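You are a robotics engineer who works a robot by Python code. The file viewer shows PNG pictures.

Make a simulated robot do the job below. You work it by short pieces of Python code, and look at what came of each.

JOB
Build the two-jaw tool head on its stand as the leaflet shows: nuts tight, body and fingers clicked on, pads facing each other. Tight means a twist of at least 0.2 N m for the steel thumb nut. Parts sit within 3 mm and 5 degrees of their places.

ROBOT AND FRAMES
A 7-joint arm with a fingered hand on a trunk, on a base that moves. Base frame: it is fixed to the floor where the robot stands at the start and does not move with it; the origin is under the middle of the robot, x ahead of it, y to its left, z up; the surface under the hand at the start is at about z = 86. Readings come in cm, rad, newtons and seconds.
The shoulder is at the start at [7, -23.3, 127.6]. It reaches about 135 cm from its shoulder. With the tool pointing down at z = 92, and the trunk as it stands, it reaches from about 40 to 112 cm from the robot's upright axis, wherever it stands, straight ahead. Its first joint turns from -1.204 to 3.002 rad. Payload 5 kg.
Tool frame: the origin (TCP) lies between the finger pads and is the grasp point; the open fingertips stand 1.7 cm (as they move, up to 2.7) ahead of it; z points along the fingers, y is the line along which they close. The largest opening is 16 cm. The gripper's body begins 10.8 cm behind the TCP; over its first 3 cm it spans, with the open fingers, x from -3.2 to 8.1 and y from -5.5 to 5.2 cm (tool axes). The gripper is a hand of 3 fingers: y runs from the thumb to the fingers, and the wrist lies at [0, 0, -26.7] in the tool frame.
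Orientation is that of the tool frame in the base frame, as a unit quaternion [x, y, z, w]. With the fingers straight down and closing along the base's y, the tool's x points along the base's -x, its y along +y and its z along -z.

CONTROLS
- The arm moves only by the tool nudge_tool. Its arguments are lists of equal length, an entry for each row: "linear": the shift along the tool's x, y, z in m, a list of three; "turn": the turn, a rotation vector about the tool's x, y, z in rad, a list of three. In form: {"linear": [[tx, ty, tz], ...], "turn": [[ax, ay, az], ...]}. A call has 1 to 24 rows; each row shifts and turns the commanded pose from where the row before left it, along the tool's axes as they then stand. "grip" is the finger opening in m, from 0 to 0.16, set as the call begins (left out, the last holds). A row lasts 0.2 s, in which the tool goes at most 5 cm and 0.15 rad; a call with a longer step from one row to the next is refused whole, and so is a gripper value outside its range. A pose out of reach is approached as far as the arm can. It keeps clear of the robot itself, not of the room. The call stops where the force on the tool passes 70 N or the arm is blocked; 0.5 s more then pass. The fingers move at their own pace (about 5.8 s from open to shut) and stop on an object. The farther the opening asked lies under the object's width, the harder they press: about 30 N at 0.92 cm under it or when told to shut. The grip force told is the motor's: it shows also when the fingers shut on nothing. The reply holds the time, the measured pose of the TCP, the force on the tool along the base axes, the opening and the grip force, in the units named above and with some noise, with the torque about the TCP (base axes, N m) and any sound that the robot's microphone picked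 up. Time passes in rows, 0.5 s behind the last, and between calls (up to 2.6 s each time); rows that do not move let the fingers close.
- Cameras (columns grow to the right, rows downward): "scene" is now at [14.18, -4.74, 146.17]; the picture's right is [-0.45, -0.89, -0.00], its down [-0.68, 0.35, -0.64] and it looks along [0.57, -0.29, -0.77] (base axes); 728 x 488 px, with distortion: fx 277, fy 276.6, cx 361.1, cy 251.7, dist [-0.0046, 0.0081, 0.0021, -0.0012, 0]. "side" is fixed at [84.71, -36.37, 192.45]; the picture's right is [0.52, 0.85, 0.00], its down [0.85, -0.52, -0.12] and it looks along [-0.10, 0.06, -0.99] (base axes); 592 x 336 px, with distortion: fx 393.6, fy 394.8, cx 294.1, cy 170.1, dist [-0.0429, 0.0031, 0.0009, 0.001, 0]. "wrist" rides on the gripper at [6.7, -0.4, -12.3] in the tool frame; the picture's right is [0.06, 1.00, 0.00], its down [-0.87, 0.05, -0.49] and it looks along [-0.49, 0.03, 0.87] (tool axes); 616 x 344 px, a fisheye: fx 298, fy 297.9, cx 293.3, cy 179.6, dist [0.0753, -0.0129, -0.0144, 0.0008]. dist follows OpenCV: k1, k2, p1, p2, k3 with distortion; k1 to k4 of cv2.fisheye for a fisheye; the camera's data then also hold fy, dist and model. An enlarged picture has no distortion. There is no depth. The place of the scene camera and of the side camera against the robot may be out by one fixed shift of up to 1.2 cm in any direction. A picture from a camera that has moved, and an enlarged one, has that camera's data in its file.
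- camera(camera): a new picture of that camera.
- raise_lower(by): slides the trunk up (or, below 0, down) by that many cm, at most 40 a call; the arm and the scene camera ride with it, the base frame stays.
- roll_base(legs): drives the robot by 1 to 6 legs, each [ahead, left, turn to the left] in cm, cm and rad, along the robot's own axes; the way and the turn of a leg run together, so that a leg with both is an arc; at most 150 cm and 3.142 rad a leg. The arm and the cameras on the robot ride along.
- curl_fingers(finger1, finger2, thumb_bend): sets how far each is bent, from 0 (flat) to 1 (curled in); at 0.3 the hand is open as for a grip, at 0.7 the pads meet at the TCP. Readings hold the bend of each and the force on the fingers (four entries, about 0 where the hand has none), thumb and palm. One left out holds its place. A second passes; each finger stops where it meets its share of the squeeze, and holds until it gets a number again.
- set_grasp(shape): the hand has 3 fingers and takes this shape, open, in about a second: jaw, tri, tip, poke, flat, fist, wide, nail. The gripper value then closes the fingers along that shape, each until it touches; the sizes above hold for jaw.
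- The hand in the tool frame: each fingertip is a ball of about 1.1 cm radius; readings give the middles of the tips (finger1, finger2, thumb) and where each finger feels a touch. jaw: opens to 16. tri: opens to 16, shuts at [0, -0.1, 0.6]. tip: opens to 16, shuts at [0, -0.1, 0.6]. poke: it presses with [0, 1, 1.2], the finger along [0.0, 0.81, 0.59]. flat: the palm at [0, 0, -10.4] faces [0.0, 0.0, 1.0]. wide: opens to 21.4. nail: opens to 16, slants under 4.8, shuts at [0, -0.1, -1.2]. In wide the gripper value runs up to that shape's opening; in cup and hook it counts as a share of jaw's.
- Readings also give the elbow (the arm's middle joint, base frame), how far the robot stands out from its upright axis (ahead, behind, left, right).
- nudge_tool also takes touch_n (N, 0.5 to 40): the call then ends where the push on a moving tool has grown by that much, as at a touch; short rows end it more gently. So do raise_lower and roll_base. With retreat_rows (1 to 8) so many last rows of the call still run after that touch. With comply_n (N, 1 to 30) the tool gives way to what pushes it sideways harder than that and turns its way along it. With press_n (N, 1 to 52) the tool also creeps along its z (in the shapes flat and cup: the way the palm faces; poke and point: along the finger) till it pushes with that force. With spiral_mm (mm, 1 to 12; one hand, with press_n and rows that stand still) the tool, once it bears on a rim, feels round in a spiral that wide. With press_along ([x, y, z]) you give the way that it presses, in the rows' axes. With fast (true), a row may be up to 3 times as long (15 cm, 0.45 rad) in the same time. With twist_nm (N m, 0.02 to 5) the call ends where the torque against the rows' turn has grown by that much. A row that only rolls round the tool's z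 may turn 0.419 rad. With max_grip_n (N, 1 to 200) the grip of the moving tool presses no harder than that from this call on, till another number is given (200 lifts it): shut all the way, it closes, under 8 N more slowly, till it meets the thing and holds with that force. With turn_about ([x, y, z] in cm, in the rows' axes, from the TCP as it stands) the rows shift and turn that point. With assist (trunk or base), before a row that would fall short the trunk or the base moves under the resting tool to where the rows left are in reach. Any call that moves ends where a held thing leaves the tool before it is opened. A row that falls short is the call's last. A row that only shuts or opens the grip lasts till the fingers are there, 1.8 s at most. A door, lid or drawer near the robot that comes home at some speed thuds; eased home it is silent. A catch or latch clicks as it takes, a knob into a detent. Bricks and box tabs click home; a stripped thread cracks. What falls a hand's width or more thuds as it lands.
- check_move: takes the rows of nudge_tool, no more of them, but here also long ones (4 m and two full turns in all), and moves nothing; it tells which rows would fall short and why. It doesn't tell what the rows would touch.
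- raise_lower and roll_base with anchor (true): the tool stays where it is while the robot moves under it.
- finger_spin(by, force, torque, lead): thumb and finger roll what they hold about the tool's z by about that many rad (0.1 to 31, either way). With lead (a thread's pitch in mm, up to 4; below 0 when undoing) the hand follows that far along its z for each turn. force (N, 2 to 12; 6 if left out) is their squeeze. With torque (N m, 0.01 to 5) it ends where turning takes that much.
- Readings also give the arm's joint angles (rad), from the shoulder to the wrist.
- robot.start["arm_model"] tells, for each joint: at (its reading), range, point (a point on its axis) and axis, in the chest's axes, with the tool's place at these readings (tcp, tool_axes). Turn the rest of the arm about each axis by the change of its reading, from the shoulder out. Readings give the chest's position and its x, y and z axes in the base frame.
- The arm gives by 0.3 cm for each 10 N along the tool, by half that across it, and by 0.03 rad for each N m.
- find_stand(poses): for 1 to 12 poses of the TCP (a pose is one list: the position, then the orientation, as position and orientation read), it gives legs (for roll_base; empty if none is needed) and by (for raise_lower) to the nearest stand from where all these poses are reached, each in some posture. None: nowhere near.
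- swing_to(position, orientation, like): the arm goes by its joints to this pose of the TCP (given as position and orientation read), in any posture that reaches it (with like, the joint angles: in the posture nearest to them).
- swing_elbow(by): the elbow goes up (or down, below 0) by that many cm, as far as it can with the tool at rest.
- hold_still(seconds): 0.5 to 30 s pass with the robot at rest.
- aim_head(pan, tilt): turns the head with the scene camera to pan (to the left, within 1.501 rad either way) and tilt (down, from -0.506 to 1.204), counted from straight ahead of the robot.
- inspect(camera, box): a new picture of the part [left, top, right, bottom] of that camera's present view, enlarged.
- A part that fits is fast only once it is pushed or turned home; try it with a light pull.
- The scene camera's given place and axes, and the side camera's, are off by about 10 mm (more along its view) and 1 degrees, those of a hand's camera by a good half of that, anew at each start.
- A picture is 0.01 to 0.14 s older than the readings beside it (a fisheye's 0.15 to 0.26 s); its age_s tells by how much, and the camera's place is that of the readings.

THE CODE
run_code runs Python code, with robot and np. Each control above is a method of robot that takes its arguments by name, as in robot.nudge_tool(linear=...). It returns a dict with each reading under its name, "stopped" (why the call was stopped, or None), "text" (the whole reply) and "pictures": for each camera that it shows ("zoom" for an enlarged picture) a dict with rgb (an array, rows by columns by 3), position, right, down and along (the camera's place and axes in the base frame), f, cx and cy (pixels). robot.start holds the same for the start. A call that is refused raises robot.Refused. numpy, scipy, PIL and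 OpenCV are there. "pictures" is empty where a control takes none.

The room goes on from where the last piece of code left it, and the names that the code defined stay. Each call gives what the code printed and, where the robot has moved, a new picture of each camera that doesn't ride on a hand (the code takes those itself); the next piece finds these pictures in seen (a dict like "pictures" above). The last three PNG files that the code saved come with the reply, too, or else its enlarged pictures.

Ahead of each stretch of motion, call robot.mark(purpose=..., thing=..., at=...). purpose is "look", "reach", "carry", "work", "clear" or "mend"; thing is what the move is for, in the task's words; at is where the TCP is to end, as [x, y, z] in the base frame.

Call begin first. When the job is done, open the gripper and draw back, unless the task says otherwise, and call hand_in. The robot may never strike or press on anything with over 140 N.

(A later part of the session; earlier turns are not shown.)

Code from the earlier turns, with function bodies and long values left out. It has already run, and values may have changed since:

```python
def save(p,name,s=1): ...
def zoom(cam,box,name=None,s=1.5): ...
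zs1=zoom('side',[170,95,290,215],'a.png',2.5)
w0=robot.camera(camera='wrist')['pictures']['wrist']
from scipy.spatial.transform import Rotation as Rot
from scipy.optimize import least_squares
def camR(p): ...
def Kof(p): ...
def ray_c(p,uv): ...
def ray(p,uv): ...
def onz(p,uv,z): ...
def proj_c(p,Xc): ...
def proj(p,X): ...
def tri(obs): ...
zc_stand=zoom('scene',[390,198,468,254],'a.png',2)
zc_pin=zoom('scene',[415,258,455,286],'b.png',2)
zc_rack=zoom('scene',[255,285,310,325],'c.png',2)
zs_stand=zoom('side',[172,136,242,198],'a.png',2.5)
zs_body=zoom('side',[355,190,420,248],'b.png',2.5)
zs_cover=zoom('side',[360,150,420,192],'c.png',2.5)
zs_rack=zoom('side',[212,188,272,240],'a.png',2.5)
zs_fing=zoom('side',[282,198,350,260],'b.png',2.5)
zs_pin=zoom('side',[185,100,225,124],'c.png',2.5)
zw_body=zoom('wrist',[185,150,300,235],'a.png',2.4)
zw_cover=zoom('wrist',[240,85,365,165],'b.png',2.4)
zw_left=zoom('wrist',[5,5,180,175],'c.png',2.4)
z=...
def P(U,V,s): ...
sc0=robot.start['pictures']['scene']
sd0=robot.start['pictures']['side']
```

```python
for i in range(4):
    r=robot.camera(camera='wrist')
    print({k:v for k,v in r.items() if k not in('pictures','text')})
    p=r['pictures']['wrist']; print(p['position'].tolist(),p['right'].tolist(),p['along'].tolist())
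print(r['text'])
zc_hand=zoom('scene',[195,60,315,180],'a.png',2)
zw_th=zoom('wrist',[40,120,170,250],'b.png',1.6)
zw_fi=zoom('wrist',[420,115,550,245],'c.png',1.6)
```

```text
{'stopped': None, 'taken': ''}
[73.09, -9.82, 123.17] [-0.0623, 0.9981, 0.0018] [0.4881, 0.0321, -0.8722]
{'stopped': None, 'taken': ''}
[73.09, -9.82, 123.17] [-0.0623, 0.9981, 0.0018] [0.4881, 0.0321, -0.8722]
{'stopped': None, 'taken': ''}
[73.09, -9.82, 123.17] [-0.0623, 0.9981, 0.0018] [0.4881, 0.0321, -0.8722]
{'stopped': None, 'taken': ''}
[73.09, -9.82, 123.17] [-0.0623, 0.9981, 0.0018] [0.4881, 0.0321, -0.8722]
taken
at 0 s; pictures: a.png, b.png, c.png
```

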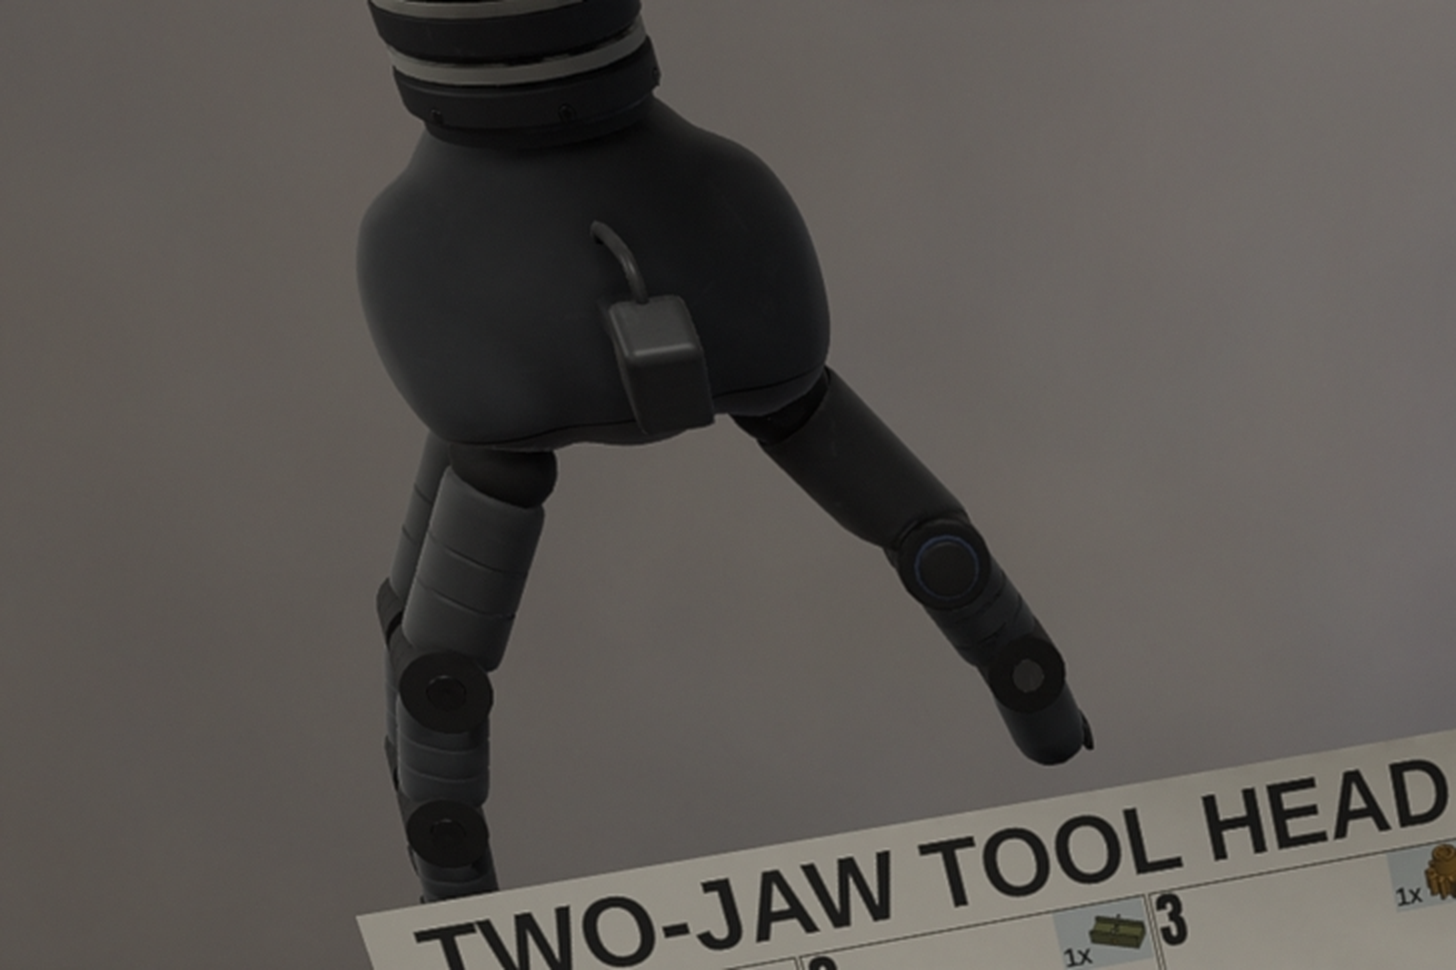

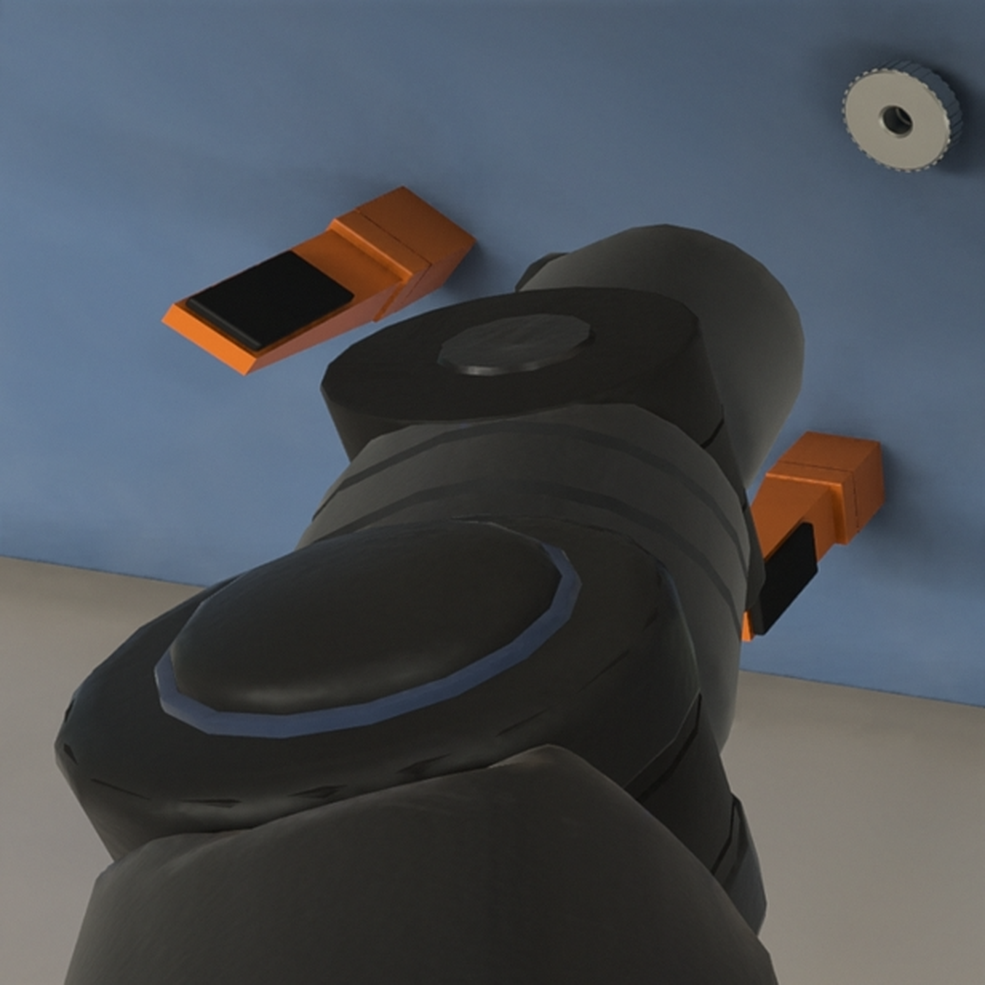

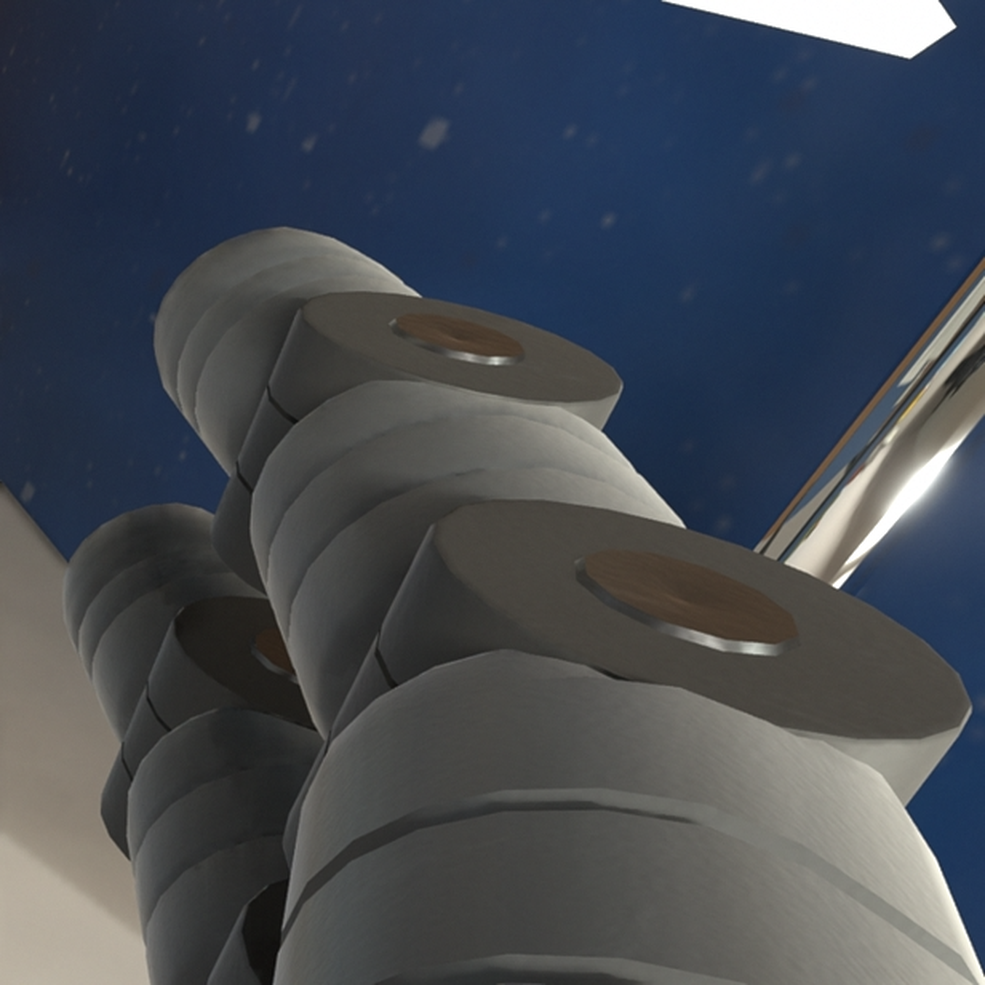

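```python
S=robot.start
def Rq(q): return Rot.from_quat(q).as_matrix()
# nominal wrist camera in tool frame (from the start readings; refined later)
R0=Rq(S['orientation']); 
tc_nom=R0.T@(w0['position']-np.array(S['position'])); Rc_nom=R0.T@camR(w0)
print(tc_nom,Rc_nom.T)
def orth(M):
    U,_,V=np.linalg.svd(M); return U@V
CAL={'wrist':np.zeros(6),'side':np.zeros(6),'scene':np.zeros(6)}
def pose_c(p,cam,cal=None):
    c=(CAL if cal is None else cal)[cam]; R=orth(camR(p))
    return np.array(p['position'])+R@c[:3], R@Rot.from_rotvec(c[3:]).as_matrix()
def fix(p,cam,cal=None):
    o,R=pose_c(p,cam,cal); q=dict(p); q.update(position=o,right=R[:,0],down=R[:,1],along=R[:,2]); return q
OBS=[]  # name, cam, pic, uv
def add(cam,pic,s,**kw):
    for n,uv in kw.items(): OBS.append((n,cam,pic,ray_c(pic,P(*uv,s))[0]))
add('side',zs_stand,2.5,s1=(936,87),s2=(383,325),s3=(549,736),s4=(1107,495),boss=(707,386),pin=(605,432),p1=(961,37),p2=(332,305),p3=(527,791),p4=(1164,518))
add('scene',zc_stand,2,s1=(501,841),s2=(1149,678),s3=(896,336),s4=(285,479),boss=(741,443),pin=(853,424),p1=(472,897),p2=(1215,711),p3=(914,307),p4=(222,467))
add('side',zs_pin,2.5,pinion=(684,356)); add('scene',zc_pin,2,pinion=(771,414))
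add('side',zs_rack,2.5,rAt=(480,115),nutA=(984,680),foot=(1089,122),rA1=(437,246),rA2=(822,294),rA3=(829,242))
add('scene',zc_stand,2,rAt=(394,146),rA1=(436,182))
add('wrist',zw_left,2.4,nutA=(601,850),nutB=(1357,1067),foot=(765,563),rA1=(199,325),rA2=(521,554),rA3=(530,521))
add('side',zs_fing,2.5,nutB=(905,126))
add('side',zs_body,2.5,studF=(643,343),ax=(747,425),studB=(881,507),bFL=(790,67),bFR=(430,606),bBR=(694,790),bBL=(1053,246),bFLi=(819,87),bFRi=(459,626),bBRi=(665,770),bBLi=(1024,226))
add('wrist',zw_body,2.4,studF=(606,717),ax=(727,853),studB=(807,1087),bFL=(1138,453),bFR=(126,779),bBR=(371,1170),bBL=(1327,881),bFLi=(1160,503),bFRi=(155,826),bBRi=(344,1130),bBLi=(1307,836))
add('side',zs_cover,2.5,h1=(642,237),h0=(715,411),h2=(788,584),c1=(213,378),c2=(1051,54),c3=(1216,446),c4=(374,773))
add('wrist',zw_cover,2.4,h1=(787,551),h0=(725,775),h2=(665,986),c1=(217,372),c2=(1351,660),c3=(1179,1135),c4=(118,886))
add('side',zs1,2.5,lTR=(850,507),lBR=(788,260)); add('scene',z if False else sc0,1,lTR=(388.5,145),lBR=(401.5,254.5))
add('scene',zc_hand,2,lTL=(357,916)); add('wrist',zw_fi,1.6,lTL=(956,26))
PLANES=[['s1','s2','s3','s4'],['p1','p2','p3','p4'],['bFL','bFR','bBR','bBL','bFLi','bFRi','bBRi','bBLi'],['h1','h0','h2','c1','c2','c3','c4'],['nutA','nutB'],['studF','studB'],['rA1','rA2','rA3']]
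TIPS=[] # cam,pic,ray,tip centre in base
ft=np.array([[1.5,9.07,0.66],[-1.5,9.07,0.66],[0,-9.17,0.51]])@R0.T+S['position']
def addtip(cam,pic,s,c,pts):
    for uv in pts: TIPS.append((cam,pic,ray_c(pic,P(*uv,s))[0],c))
addtip('wrist',zw_th,1.6,ft[2],[(665,224),(703,231),(740,246),(770,272),(791,300),(803,335),(802,372)])
addtip('wrist',zw_fi,1.6,ft[0],[(285,227),(252,230),(220,243),(190,264),(165,294),(154,325),(156,360)])
addtip('wrist',zw_fi,1.6,ft[1],[(175,502),(145,506),(115,518),(88,538),(68,565),(63,595),(66,625)])
addtip('scene',zc_hand,2,ft[2],[(1018,747),(1030,759),(1048,765),(1068,761),(1080,750)])
addtip('side',zs_cover,2.5,ft[2],[(40,325),(75,329),(110,326)])
def BA(verbose=True,sig={'wrist':0.0007,'side':0.0003,'scene':0.0006},tipsig=0.05):
    names=sorted({o[0] for o in OBS if sum(1 for q in OBS if q[0]==o[0])>1}); idx={n:i for i,n in enumerate(names)}
    obs=[o for o in OBS if o[0] in idx]; cams=['wrist','side','scene']
    def pack(L,ci,pi,di): return (np.array([cams.index(o[ci]) for o in L]),np.array([o[pi]['position'] for o in L]),np.array([orth(camR(o[pi])) for o in L]),np.array([o[di] for o in L]))
    A=pack(obs,1,2,3); T=pack(TIPS,0,1,2); pi=np.array([idx[o[0]] for o in obs]); sg=np.array([sig[o[1]]*(4 if o[0].startswith('l') else 1) for o in obs]); TC=np.array([t[3] for t in TIPS])
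    def rays(A,c):
        ci,o,R,d=A; dR=Rot.from_rotvec(c[:,3:]).as_matrix()
        return o+np.einsum('nij,nj->ni',R,c[ci,:3]), np.einsum('nij,njk,nk->ni',R,dR[ci],d)
    c0=np.array([CAL[c] for c in cams]); o,d=rays(A,c0); X0=[]
    for i in range(len(names)):
        M=np.eye(3)[None]-d[pi==i][:,:,None]*d[pi==i][:,None,:]; X0.append(np.linalg.solve(M.sum(0),np.einsum('nij,nj->i',M,o[pi==i])))
    def res(x,parts=False):
        c=x[:18].reshape(3,6); rad=x[18]; X=x[19:].reshape(-1,3)
        o,d=rays(A,c); v=X[pi]-o; L=np.linalg.norm(v,axis=1,keepdims=True); e=np.cross(v/L,d)
        o2,d2=rays(T,c); et=np.linalg.norm(np.cross(TC-o2,d2),axis=1)-rad
        pl=np.concatenate([X[[idx[n] for n in g if n in idx],2]-X[[idx[n] for n in g if n in idx],2].mean() for g in PLANES if any(n in idx for n in g)])
        pr=c/np.array([[.5,.5,.7,.01,.01,.01],[1.2,1.2,1.8,.017,.017,.017],[1.2,1.2,1.8,.017,.017,.017]])
        if parts: return np.linalg.norm(e,axis=1)*L[:,0],et,pl
        return np.r_[(e/sg[:,None]).ravel(),et/tipsig,pl/0.01,pr.ravel(),(rad-1.1)/0.05]
    s=least_squares(res,np.r_[c0.ravel(),1.1,np.ravel(X0)],loss='soft_l1',f_scale=2,x_scale='jac')
    for i,c in enumerate(cams): CAL[c]=s.x[6*i:6*i+6]
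    X=dict(zip(names,s.x[19:].reshape(-1,3)))
    e,et,pl=res(s.x,True); sd=np.sqrt(np.diag(np.linalg.inv(s.jac.T@s.jac)))
    if verbose:
        for i,c in enumerate(cams): print(c,CAL[c][:3],np.degrees(CAL[c][3:]),'+-',sd[6*i:6*i+3],np.degrees(sd[6*i+3:6*i+6]))
        print('rad',s.x[18],'tips rms',et.std(),'obs rms',np.sqrt((e**2).mean()))
        print([(obs[i][0],obs[i][1],round(e[i],3)) for i in np.argsort(-e)[:8]])
    return X
X=BA()
for n in X: print(n,X[n])
```

```text
[  6.479  -0.42  -12.164] [[ 0.062  0.998 -0.002]
 [-0.869  0.054 -0.493]
 [-0.492  0.032  0.87 ]]
wrist [-0.017 -0.069 -0.322] [-0.044  0.161 -0.165] +- [0.064 0.075 0.073] [0.252 0.184 0.11 ]
side [-0.384 -0.996 -0.761] [ 0.528 -0.366  0.217] +- [0.345 0.433 0.448] [0.292 0.214 0.141]
scene [ 1.483  0.007 -0.861] [ 0.635 -1.224 -0.919] +- [0.352 0.4   0.477] [0.274 0.262 0.141]
rad 1.1227106891379914 tips rms 0.020465984674575905 obs rms 0.01268990638386349
[('pin', 'scene', np.float64(0.036)), ('c3', 'side', np.float64(0.035)), ('p4', 'scene', np.float64(0.027)), ('lTL', 'scene', np.float64(0.027)), ('nutB', 'side', np.float64(0.022)), ('c3', 'wrist', np.float64(0.022)), ('p1', 'scene', np.float64(0.02)), ('s4', 'scene', np.float64(0.019))]
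ax [ 95.614 -15.567  89.933]
bBL [95.862 -8.977 89.505]
bBLi [95.281 -9.229 89.505]
bBR [100.615 -19.881  89.505]
bBRi [100.044 -20.141  89.505]
bFL [ 90.632 -11.25   89.506]
bFLi [ 91.211 -11.001  89.505]
bFR [ 95.368 -22.161  89.505]
bFRi [ 95.952 -21.906  89.505]
boss [ 58.028 -49.188  90.417]
c1 [ 81.071 -13.416  88.192]
c2 [83.301 -1.334 88.192]
c3 [88.945 -2.379 88.192]
c4 [ 86.706 -14.474  88.192]
foot [ 72.914 -40.162  86.481]
h0 [85.004 -7.896 88.192]
h1 [82.514 -7.438 88.192]
h2 [87.491 -8.363 88.193]
lBR [ 53.881 -37.511  86.7  ]
lTL [ 74.41    1.85  112.588]
lTR [ 68.512 -39.465 112.169]
nutA [ 80.01  -46.366  87.573]
nutB [ 84.757 -26.991  87.572]
p1 [ 53.636 -41.577  86.97 ]
p2 [ 51.706 -55.309  86.97 ]
p3 [ 62.411 -56.813  86.97 ]
p4 [ 64.358 -43.083  86.969]
pin [ 57.727 -51.367  90.225]
pinion [ 44.235 -42.182  88.42 ]
rA1 [ 69.035 -50.519  87.265]
rA2 [ 73.117 -45.424  87.265]
rA3 [ 72.418 -44.876  87.265]
rAt [ 67.894 -48.504  89.735]
s1 [ 54.328 -42.532  87.199]
s2 [ 52.678 -54.588  87.199]
s3 [ 61.724 -55.846  87.199]
s4 [ 63.395 -43.807  87.198]
studB [ 97.943 -14.563  90.997]
studF [ 93.287 -16.582  90.998]
at 0 s; pictures: none, as the robot has not moved
```

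```python
LOG=[S]; 
def last(): return LOG[-1]
def cur(): r=last(); return np.array(r['position'],float), Rq(r['orientation'])
def Rdown(hx):  # tool pointing down, tool x at heading hx (deg)
    a=np.radians(hx); x=np.array([np.cos(a),np.sin(a),0]); z=np.array([0,0,-1.]); return np.c_[x,np.cross(z,x),z]
def head(R): return np.degrees(np.arctan2(R[1,0],R[0,0]))
def rows(p,R,poses):
    L=[];T=[]
    for q,Q in poses:
        L.append((R.T@(np.array(q)-p)/100).tolist()); T.append(Rot.from_matrix(R.T@Q).as_rotvec().tolist()); p,R=np.array(q,float),Q
    return L,T
def chk(pts,start=None):
    p,R=cur() if start is None else start
    L,T=rows(p,R,[(q[:3],Rdown(q[3])) for q in pts]); r=robot.check_move(linear=L,turn=T); print(r['text']); return r
r=chk([(95.6,-15.6,98,293.4),(95.6,-15.6,88,293.4),(95.6,-15.6,100,293.4),(85,-52,100,270),(58,-49.2,98,262),(58,-49.2,91,262),(58,-49.2,98,262),(44.2,-42.2,98,262),(44.2,-42.2,88,262)])
print({k:v for k,v in r.items() if k!='text'})
for n,pt in dict(stand=(58,-49.2,93),pinion=(44.2,-42.2,88),rackA=(67.9,-48.5,89),rackB=(53,-3.6,89),cover=(85,-7.9,88),nutA=(80,-46.4,87),nutB=(84.8,-27,87),fA=(90,-40.5,90),fB=(96.5,-30.5,90)).items():
    ok=[]
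    for h in range(0,360,45):
        f=robot.find_stand(poses=[list(pt)+Rot.from_matrix(Rdown(h)).as_quat().tolist()]); ok.append((h,f.get('legs'),f.get('by')))
    print(n,[o for o in ok if o[1] or o[2]])
sdf=fix(sd0,'side'); scf=fix(sc0,'scene')
print('table',onz(scf,(233,348),86.3),onz(scf,(520,266),86.3),onz(sdf,(463,226),86.3),onz(sdf,(215,335),86.3))
print('rackB',onz(fix(zc_rack,'scene'),[P(656,156,2),P(771,152,2),P(753,246,2),P(639,249,2)],89.73),onz(fix(zc_rack,'scene'),[P(566,262,2),P(840,256,2),P(814,403,2),P(447,841,2),P(541,839,2)],87.27))
```

```text
every row is in reach
fingertips at the last pose, as now bent (base frame): [[35.1, -42.4, 87.3], [35.5, -39.4, 87.3], [53.3, -43.5, 87.5]]
{'stopped': None, 'every row is in reach': '', 'fingertips at the last pose, as now bent (base frame)': [[35.1, -42.4, 87.3], [35.5, -39.4, 87.3], [53.3, -43.5, 87.5]], 'pictures': {}}
stand []
pinion []
rackA []
rackB [(45, [], -10.0)]
cover [(45, [], 20.0)]
nutA []
nutB []
fA []
fB [(0, [[7.5, 0.0, 0.0]], 0.0), (45, [[7.5, 0.0, 0.0]], 0.0), (90, [[7.5, 0.0, 0.0]], 0.0), (135, [[7.5, 0.0, 0.0]], 0.0), (180, [[7.5, 0.0, 0.0]], 0.0), (225, [[7.5, 0.0, 0.0]], 0.0), (270, [[7.5, 0.0, 0.0]], 0.0), (315, [[7.5, 0.0, 0.0]], 0.0)]
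table [47.017  9.93  86.3  ] [ 36.473 -64.99   86.3  ] [108.183   1.495  86.3  ] [ 97.465 -69.918  86.3  ]
rackB [[54.588 -3.309 89.73 ]
 [54.135 -4.361 89.73 ]
 [53.14  -3.908 89.73 ]
 [53.596 -2.88  89.73 ]] [[55.517 -2.035 87.27 ]
 [54.362 -4.605 87.27 ]
 [52.783 -3.895 87.27 ]
 [49.583  0.622 87.27 ]
 [49.21  -0.206 87.27 ]]
at 0 s; pictures: scene, side
```

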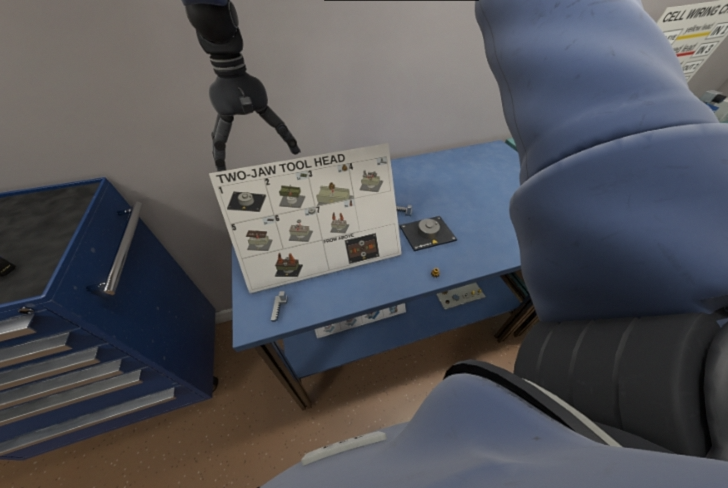

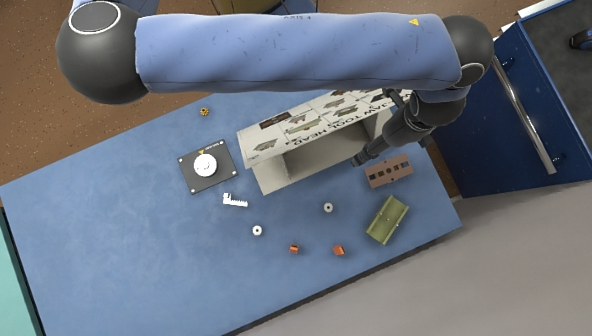

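```python
zf=fix(zs_fing,'side'); zt=fix(zw_th,'wrist')
print('fingA top',tri([(zf,P(486,707,2.5)),(zt,P(245,375,1.6))]),tri([(zf,P(391,686,2.5)),(zt,P(162,319,1.6))]))
print('fingA base', onz(zt,[P(403,186,1.6),P(477,240,1.6)],86.3))
print('fingA shoulder',tri([(zf,P(400,624,2.5)),(zt,P(334,219,1.6))]),tri([(zf,P(500,646,2.5)),(zt,P(412,275,1.6))]))
print('fingB base', onz(zt,[P(806,432,1.6),P(880,443,1.6),P(885,499,1.6)],86.3))
print('fingA',onz(zf,[P(400,624,2.5),P(500,646,2.5),P(478,746,2.5),P(378,724,2.5)],88.3))
print('fingB top',onz(zf,[P(1051,670,2.5),P(1078,657,2.5),P(1120,745,2.5),P(1092,759,2.5)],92.3))
AM=S['arm_model']; q_at=np.array(AM['at']); AP=np.array(AM['point']); AX=np.array(AM['axis']); AX/=np.linalg.norm(AX,axis=1,keepdims=True); RNG=np.array(AM['range'])
def fk(q,cp=None,ca=None):
    cp=np.array(last()['chest position'] if cp is None else cp); ca=np.array(last()['chest axes'] if ca is None else ca).T
    R=np.eye(3);t=np.zeros(3);pts=[]
    for i in range(7):
        pts.append(R@AP[i]+t)
        Ri=Rot.from_rotvec(AX[i]*(q[i]-q_at[i])).as_matrix()
        t=R@(AP[i]-Ri@AP[i])+t; R=R@Ri
    pts.append(R@np.array(AM['tcp'])+t)
    return np.array(pts)@ca.T+cp, orth(ca@R@np.array(AM['tool_axes']).T)
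print(fk(S['joint angles']))
def ik(p,R,q0,w=0.02,cp=None):
    def f(q):
        pts,Q=fk(q,cp); return np.r_[pts[-1]-p,30*Rot.from_matrix(Q@R.T).as_rotvec(),w*(q-q0)]
    s=least_squares(f,np.clip(q0,RNG[:,0]+1e-4,RNG[:,1]-1e-4),bounds=(RNG[:,0],RNG[:,1])); return s.x,np.abs(s.fun[:6]).max()
lTR=X['lTR'];lTL=X['lTL'];lBR=X['lBR']
LEAF=np.array([lBR+(lTR-lBR)*a+(lTL-lTR)*b for a in np.linspace(0,1.01,31) for b in np.linspace(0,1,43)])
def segd(a,b,Pn):
    t=np.clip((Pn-a)@(b-a)/((b-a)@(b-a)),0,1); return np.linalg.norm(Pn-a-t[:,None]*(b-a),axis=1).min()
q=np.array(S['joint angles'])
for n,pt in dict(body=(95.6,-15.6,88,293),stand=(58,-49.2,91,262),pinion=(44.2,-42.2,88,262),rackA=(67.9,-48.5,89,262),rackB=(53.9,-3.6,89,200),cover=(85,-7.9,88,262),nutA=(80,-46.4,87,262),nutB=(84.8,-27,87,262),fA=(89.5,-40.5,90,262),fB=(95,-30.5,90,262)).items():
    qq,e=ik(np.array(pt[:3]),Rdown(pt[3]),q); pts,_=fk(qq)
    print(n,qq,round(e,2),'elbow',pts[3],'w5',pts[4],'clear',round(segd(pts[3],pts[4],LEAF),1),round(segd(pts[4],pts[5],LEAF),1),round(segd(pts[5],pts[7],LEAF),1))
chk([(95,-30.5,100,262),(95,-30.5,88,262)]);
```

```text
fingA top (array([ 89.737, -39.794,  93.178]), [0.008261784301558859, 0.008261784301559624]) (array([ 88.48 , -41.1  ,  93.148]), [0.004472170280346579, 0.004472170280365497])
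fingA base [[ 87.777 -40.489  86.3  ]
 [ 89.156 -39.055  86.3  ]]
fingA shoulder (array([ 87.8  , -40.545,  88.605]), [0.018677035572365042, 0.018677035572380755]) (array([ 89.166, -39.113,  88.635]), [0.013153114487055643, 0.013153114487035242])
fingB base [[ 94.391 -31.652  86.3  ]
 [ 94.614 -29.65   86.3  ]
 [ 96.465 -29.837  86.3  ]]
fingA [[ 87.795 -40.565  88.3  ]
 [ 89.171 -39.128  88.3  ]
 [ 90.572 -40.493  88.3  ]
 [ 89.2   -41.928  88.3  ]]
fingB top [[ 94.726 -30.479  92.3  ]
 [ 94.788 -29.921  92.3  ]
 [ 96.559 -30.12   92.3  ]
 [ 96.502 -30.703  92.3  ]]
(array([[  6.991, -14.44 , 127.736],
       [  6.991, -23.23 , 127.739],
       [ 20.615, -30.557, 134.401],
       [ 54.287, -44.399, 149.709],
       [ 75.536,  -7.613, 146.865],
       [ 78.9  ,  -9.054, 138.182],
       [ 78.921,  -9.079, 132.682],
       [ 79.001,  -9.166, 111.51 ]]), array([[-1.   ,  0.002,  0.004],
       [ 0.002,  1.   , -0.004],
       [-0.004, -0.004, -1.   ]]))
body [ 1.944  0.192 -2.542  1.257 -0.785  0.601 -0.843] 0.0 elbow [ 59.839 -31.858 145.072] w5 [ 90.786 -13.332 122.446] clear 19.1 20.6 23.3
stand [ 1.975  1.277 -2.078  2.099 -1.411  0.039 -0.636] 0.0 elbow [ 25.55  -76.032 133.676] w5 [ 57.738 -48.951 127.088] clear 20.6 15.3 11.0
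pinion [ 1.895  1.366 -2.048  2.446 -1.418 -0.08  -0.373] 0.0 elbow [ 21.487 -77.529 130.78 ] w5 [ 44.858 -42.578 124.065] clear 26.6 22.6 10.8
rackA [ 1.983  1.091 -2.199  1.881 -1.27   0.1   -0.685] 0.0 elbow [ 34.119 -71.63  137.189] w5 [ 67.261 -47.816 125.048] clear 15.2 9.6 9.0
rackB [ 1.78   0.444 -1.89   2.249 -1.275  0.006  1.427] 0.0 elbow [ 58.347 -44.13  137.412] w5 [ 53.844  -3.622 125.095] clear 23.1 18.5 5.2
cover [ 1.878  0.315 -2.19   1.522 -1.062  0.316 -0.234] 0.0 elbow [ 59.459 -37.692 142.081] w5 [ 82.278  -6.842 123.63 ] clear 14.0 11.7 11.7
nutA [ 1.976  0.833 -2.356  1.6   -1.086  0.255 -0.708] 0.0 elbow [ 44.58  -62.975 140.974] w5 [ 78.425 -44.624 122.79 ] clear 15.1 13.2 13.3
nutB [ 1.91   0.562 -2.276  1.566 -1.053  0.288 -0.453] 0.0 elbow [ 54.054 -50.724 141.773] w5 [ 82.581 -25.513 122.707] clear 15.3 14.0 14.2
fA [ 1.978  0.605 -2.431  1.387 -1.013  0.435 -0.671] 0.0 elbow [ 51.824 -53.131 143.978] w5 [ 86.765 -37.634 125.22 ] clear 19.9 21.0 20.8
fB [ 1.94   0.412 -2.454  1.258 -0.956  0.533 -0.568] 0.0 elbow [ 56.925 -43.53  143.936] w5 [ 91.361 -27.394 124.788] clear 21.2 24.0 24.8
every row is in reach
fingertips at the last pose, as now bent (base frame): [[85.9, -30.7, 87.5], [86.3, -27.7, 87.5], [104.1, -31.8, 87.7]]
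at 0 s; pictures: scene, side
```

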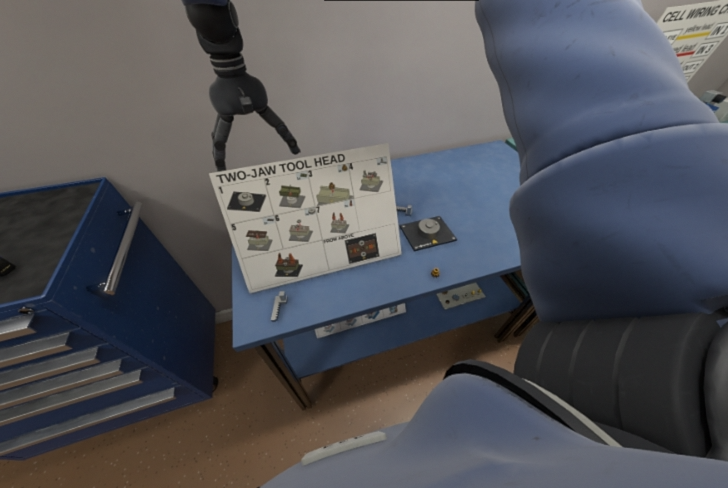

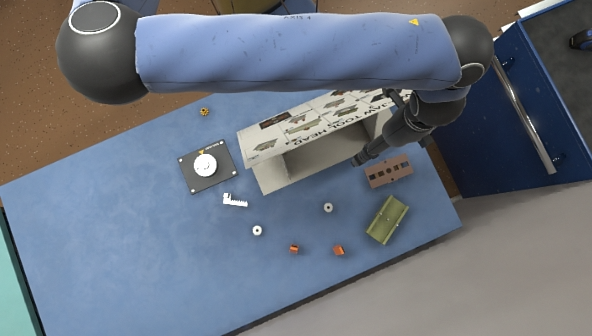

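```python
def brief(r):
    R=Rq(r['orientation'])
    print('t',r['time'],'pos',r['position'],'head %.2f'%(head(R)%360),'tilt',np.degrees(R[:2,2]).round(2),'F',r['wrist_force'],'T',r['torque'],'gap',r['finger_gap'],'gf',r['gripper_force'],'stopped',r['stopped'])
    print('   ff',r.get('finger forces'),'tips',r.get('fingertips'),'q',r.get('joint angles'))
    ex={k:v for k,v in r.items() if k not in S and k!='pictures'}
    if ex: print('   ',ex)
def do(fn,quiet=False,**kw):
    r=getattr(robot,fn)(**kw); LOG.append(r)
    if not quiet: brief(r)
    return r
def plan(wps,v=4.0,w=0.135,rad=6,nmin=2,start=None,ease=True):
    # wps: (x,y,z,heading deg (unwrapped near the present heading))
    p,R=cur() if start is None else start; h0=head(R)
    while h0<HREF[0]-180:h0+=360
    while h0>HREF[0]+180:h0-=360
    W=np.array([list(p)+[h0]]+[list(q) for q in wps],float)
    pts=[W[0]]
    for i in range(1,len(W)-1):
        a,b,c=W[i-1],W[i],W[i+1]; la=np.linalg.norm((b-a)[:3]);lc=np.linalg.norm((c-b)[:3])
        ra=min(rad,la/2)/max(la,1e-9); rc=min(rad,lc/2)/max(lc,1e-9); A=b+(a-b)*ra;C=b+(c-b)*rc
        for t in np.linspace(0,1,15): pts.append((1-t)**2*A+2*t*(1-t)*b+t*t*C)
    pts.append(W[-1]); pts=np.array(pts); d=np.diff(pts,axis=0)
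    c=np.r_[0,np.cumsum(np.maximum(np.linalg.norm(d[:,:3],axis=1)/v,np.abs(np.radians(d[:,3]))/w)+1e-9)]
    n=nmin
    while True:
        k=np.arange(n); sp=np.minimum(1,np.minimum((k+1)/3,(n-k)/3.5)) if ease else np.ones(n)
        if sp.sum()>=c[-1]:break
        n+=1
    s=np.cumsum(sp)/sp.sum()*c[-1]
    Q=np.array([np.interp(s,c,pts[:,j]) for j in range(4)]).T
    return Q
HREF=[180.]
def go(wps,v=4.0,w=0.135,rad=6,nmin=2,ease=True,**kw):
    Q=plan(wps,v,w,rad,nmin,ease=ease); p,R=cur()
    L,T=rows(p,R,[(q[:3],Rdown(q[3])) for q in Q])
    k=int(np.ceil(len(L)/24)); m=int(np.ceil(len(L)/k))
    for i in range(0,len(L),m):
        r=do('nudge_tool',linear=L[i:i+m],turn=T[i:i+m],**kw)
        if r['stopped']: break
    HREF[0]=wps[-1][3]
    return r
def wait(n,**kw): return do('nudge_tool',linear=[[0,0,0]]*n,turn=[[0,0,0]]*n,**kw)
def wpic():
    return robot.camera(camera='wrist')['pictures']['wrist']
def zoom_at(cam,Xw,half,name=None,s=2.0,base=None):
    p=base if base is not None else robot.camera(camera=cam)['pictures'][cam]
    u,v=proj(fix(p,cam),Xw)[0]; H,W=p['rgb'].shape[:2]
    hx,hy=(half,half) if np.isscalar(half) else half
    box=[int(max(0,u-hx)),int(max(0,v-hy)),int(min(W,u+hx)),int(min(H,v+hy))]
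    return zoom(cam,box,name,s)
robot.mark(purpose='reach',thing='body',at=[95.6,-15.6,88.6])
r=go([(95.6,-15.57,97,293.45)],grip=0.08)
print(r['text']); print(r['pictures'].keys())
w1=wpic(); p,R=cur(); print(R.T@(w1['position']-p),(R.T@camR(w1)).T)
save(w1,'a.png',2)
zw_body1=zoom_at('wrist',X['ax'],110,'b.png',2.4,w1)
```

```text
t 4.5 pos [95.55, -15.56, 97.26] head 293.57 tilt [ 0. -0.] F [0.7, 0.6, -0.2] T [-0.03, -0.03, 0.0] gap 7.94 gf 0.1 stopped None
   ff [0.0, 0.0, 0.0, 0.0, 0.0, 0.1] tips [[1.5, 5.02, 0.58], [-1.49, 5.01, 0.58], [-0.03, -5.15, 0.53]] q [1.957, 0.288, -2.253, 1.244, -1.143, 0.518, -1.038]
    {"joints allow a turn about the tool's z of": [4.189, -2.094]}
time: 4.5
position: [95.55, -15.56, 97.26]
orientation: [0.837, -0.548, 0.0, 0.0]
wrist_force: [0.7, 0.6, -0.2]
torque: [-0.03, -0.03, 0.0]
finger_gap: 7.94
gripper_force: 0.1
shape: jaw
bend: [0.5, 0.5, 0.5]
finger forces: [0.0, 0.0, 0.0, 0.0, 0.0, 0.1]
fingertips: [[1.5, 5.02, 0.58], [-1.49, 5.01, 0.58], [-0.03, -5.15, 0.53]]
joint angles: [1.957, 0.288, -2.253, 1.244, -1.143, 0.518, -1.038]
elbow: [58.1, -36.34, 145.89]
joints allow a turn about the tool's z of: [4.189, -2.094]
trunk travel left (down, up): [-66.6, 27.4]
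robot x, y, heading: [-0.19, 0.05, 0.0]
stands out: [104.5, 28.0, 28.0, 47.1]
chest position: [0.66, -0.44, 127.6]
chest axes: [[1.0, 0.0, -0.0057], [0.0, 1.0, 0.0028], [0.0057, -0.0028, 1.0]]
head pan, tilt: [-0.469, 0.867]
dict_keys([])
[  6.554  -0.468 -12.24 ] [[ 0.062  0.998 -0.001]
 [-0.871  0.054 -0.489]
 [-0.488  0.032  0.872]]
at 5 s; pictures: scene, side, a.png, b.png
```

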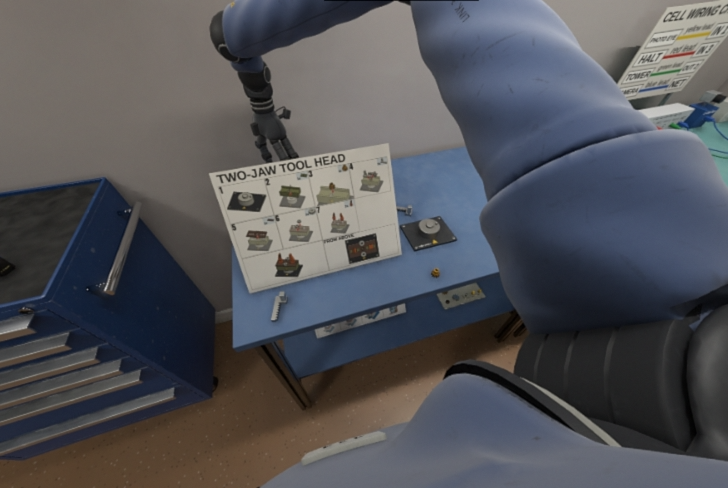

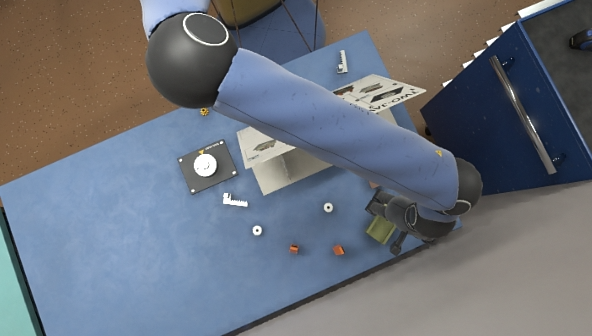

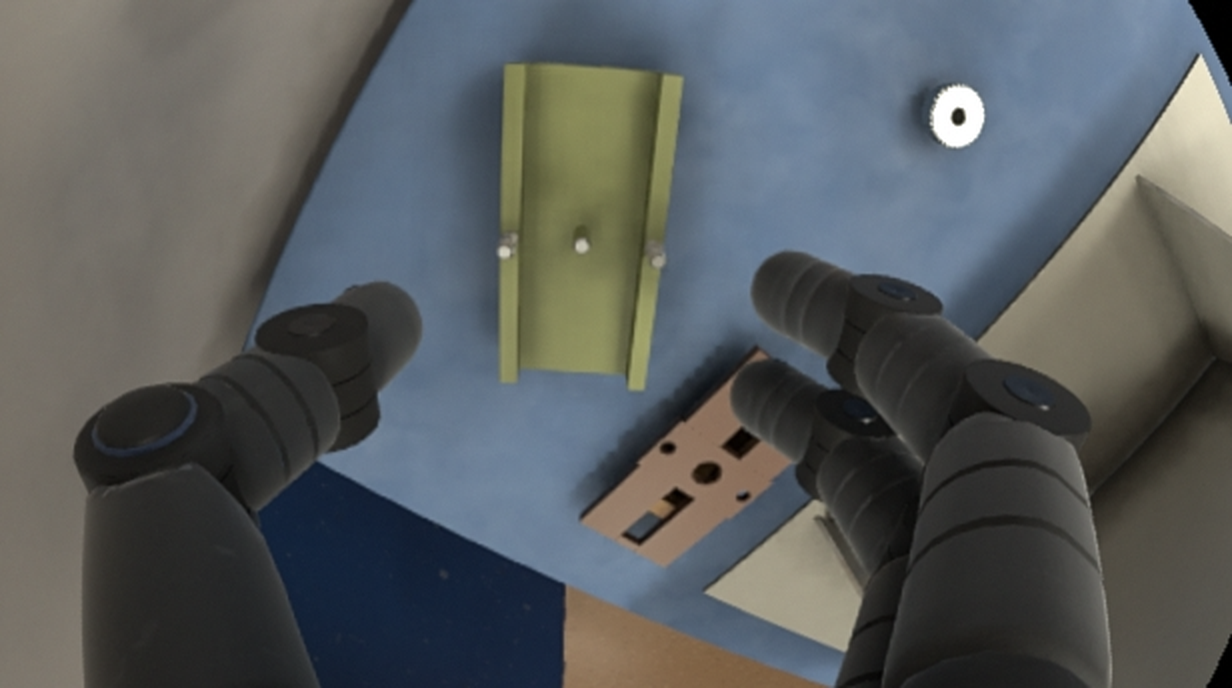

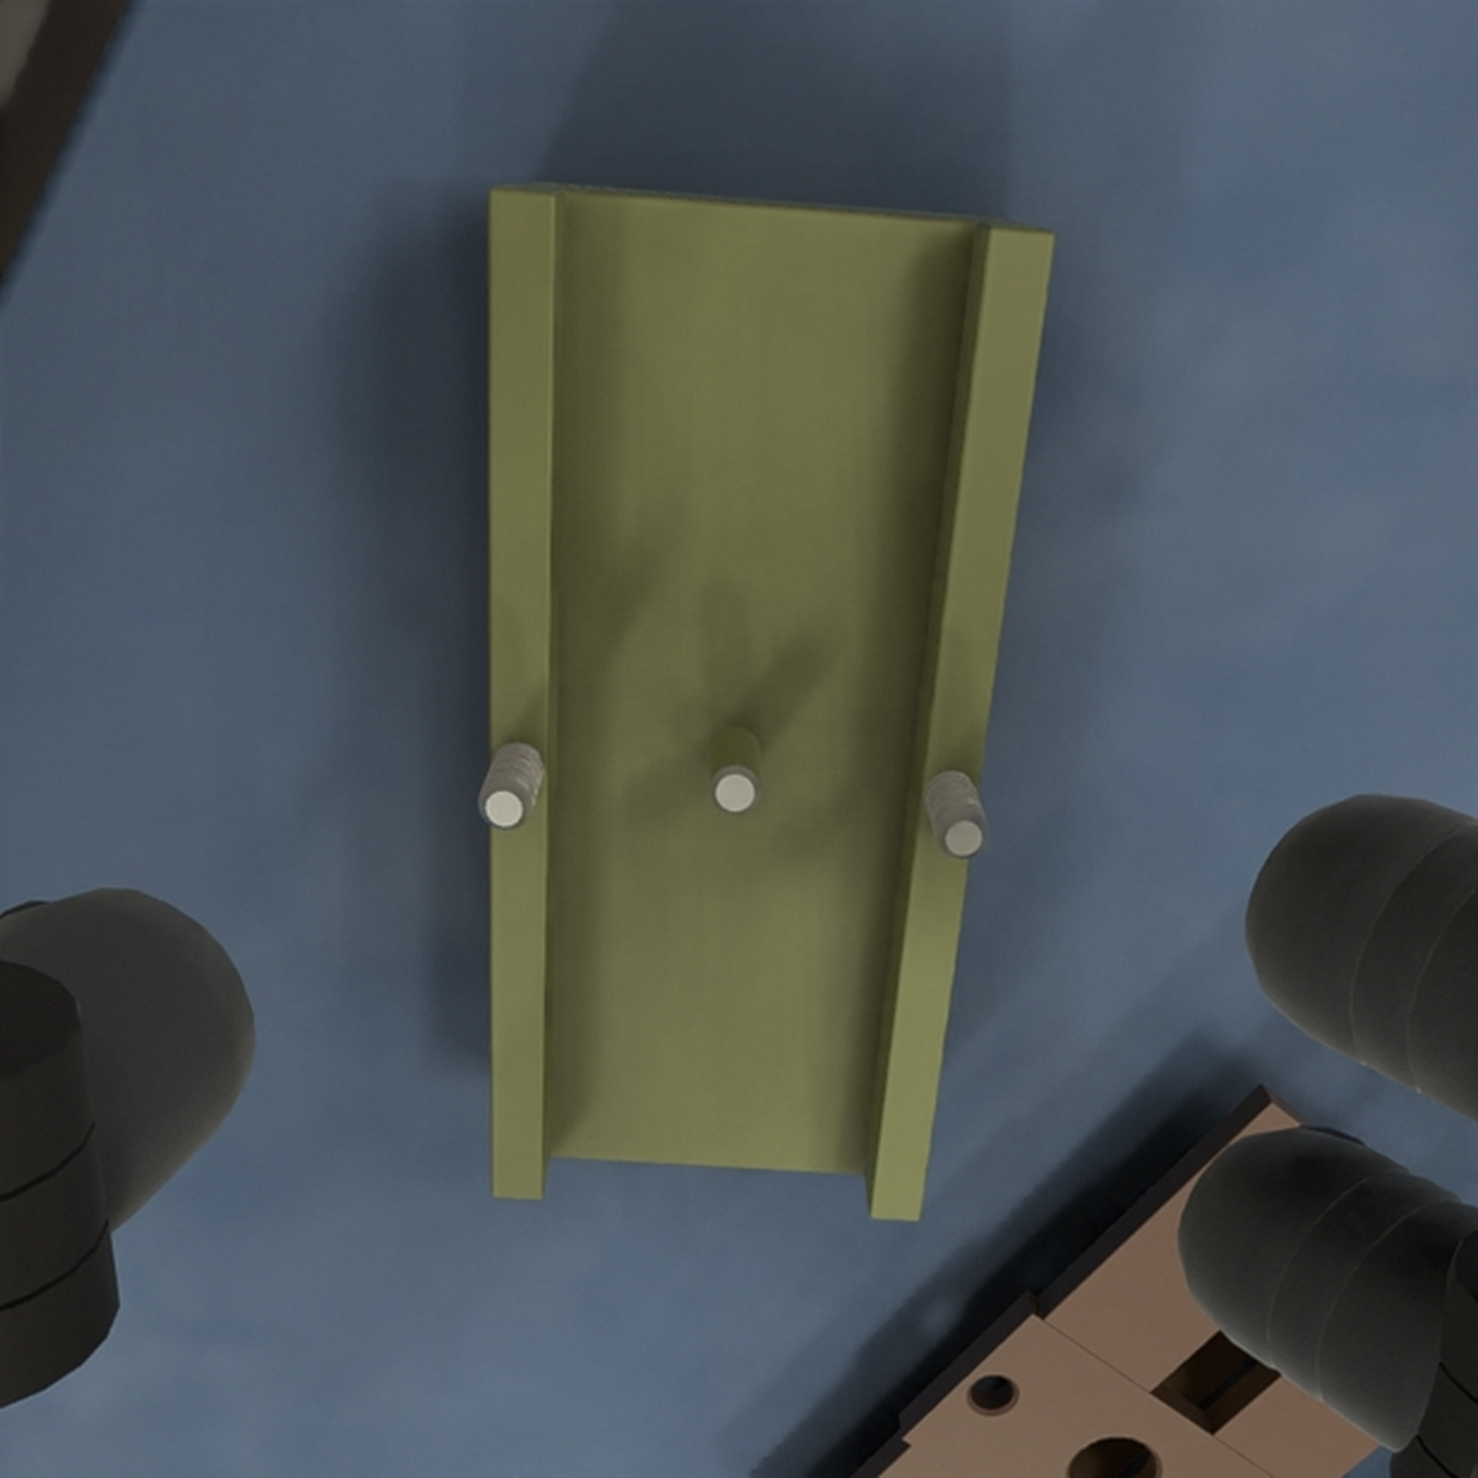

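```python
PAIRS=[(S,w0),(last(),w1)]
w1b=wpic(); print(w1['position'],w1b['position'],zw_body1['position'],w1['along'].tolist(),w1b['along'].tolist(),w1['right'].tolist(),w1b['right'].tolist())
zw1_r=zoom('wrist',[355,20,615,230],'a.png',2.4)
zw1_c=zoom('wrist',[280,170,420,310],'b.png',2.0)
zs_rB=zoom('side',[315,40,375,82],'c.png',2.5)
```

```text
[ 98.6  -21.38 109.5 ] [ 98.6  -21.38 109.5 ] [ 98.6  -21.38 109.5 ] [-0.2243, 0.4343, -0.8724] [-0.2243, 0.4343, -0.8724] [-0.8898, -0.4564, 0.0015] [-0.8898, -0.4564, 0.0015]
at 5 s; pictures: a.png, b.png, c.png
```

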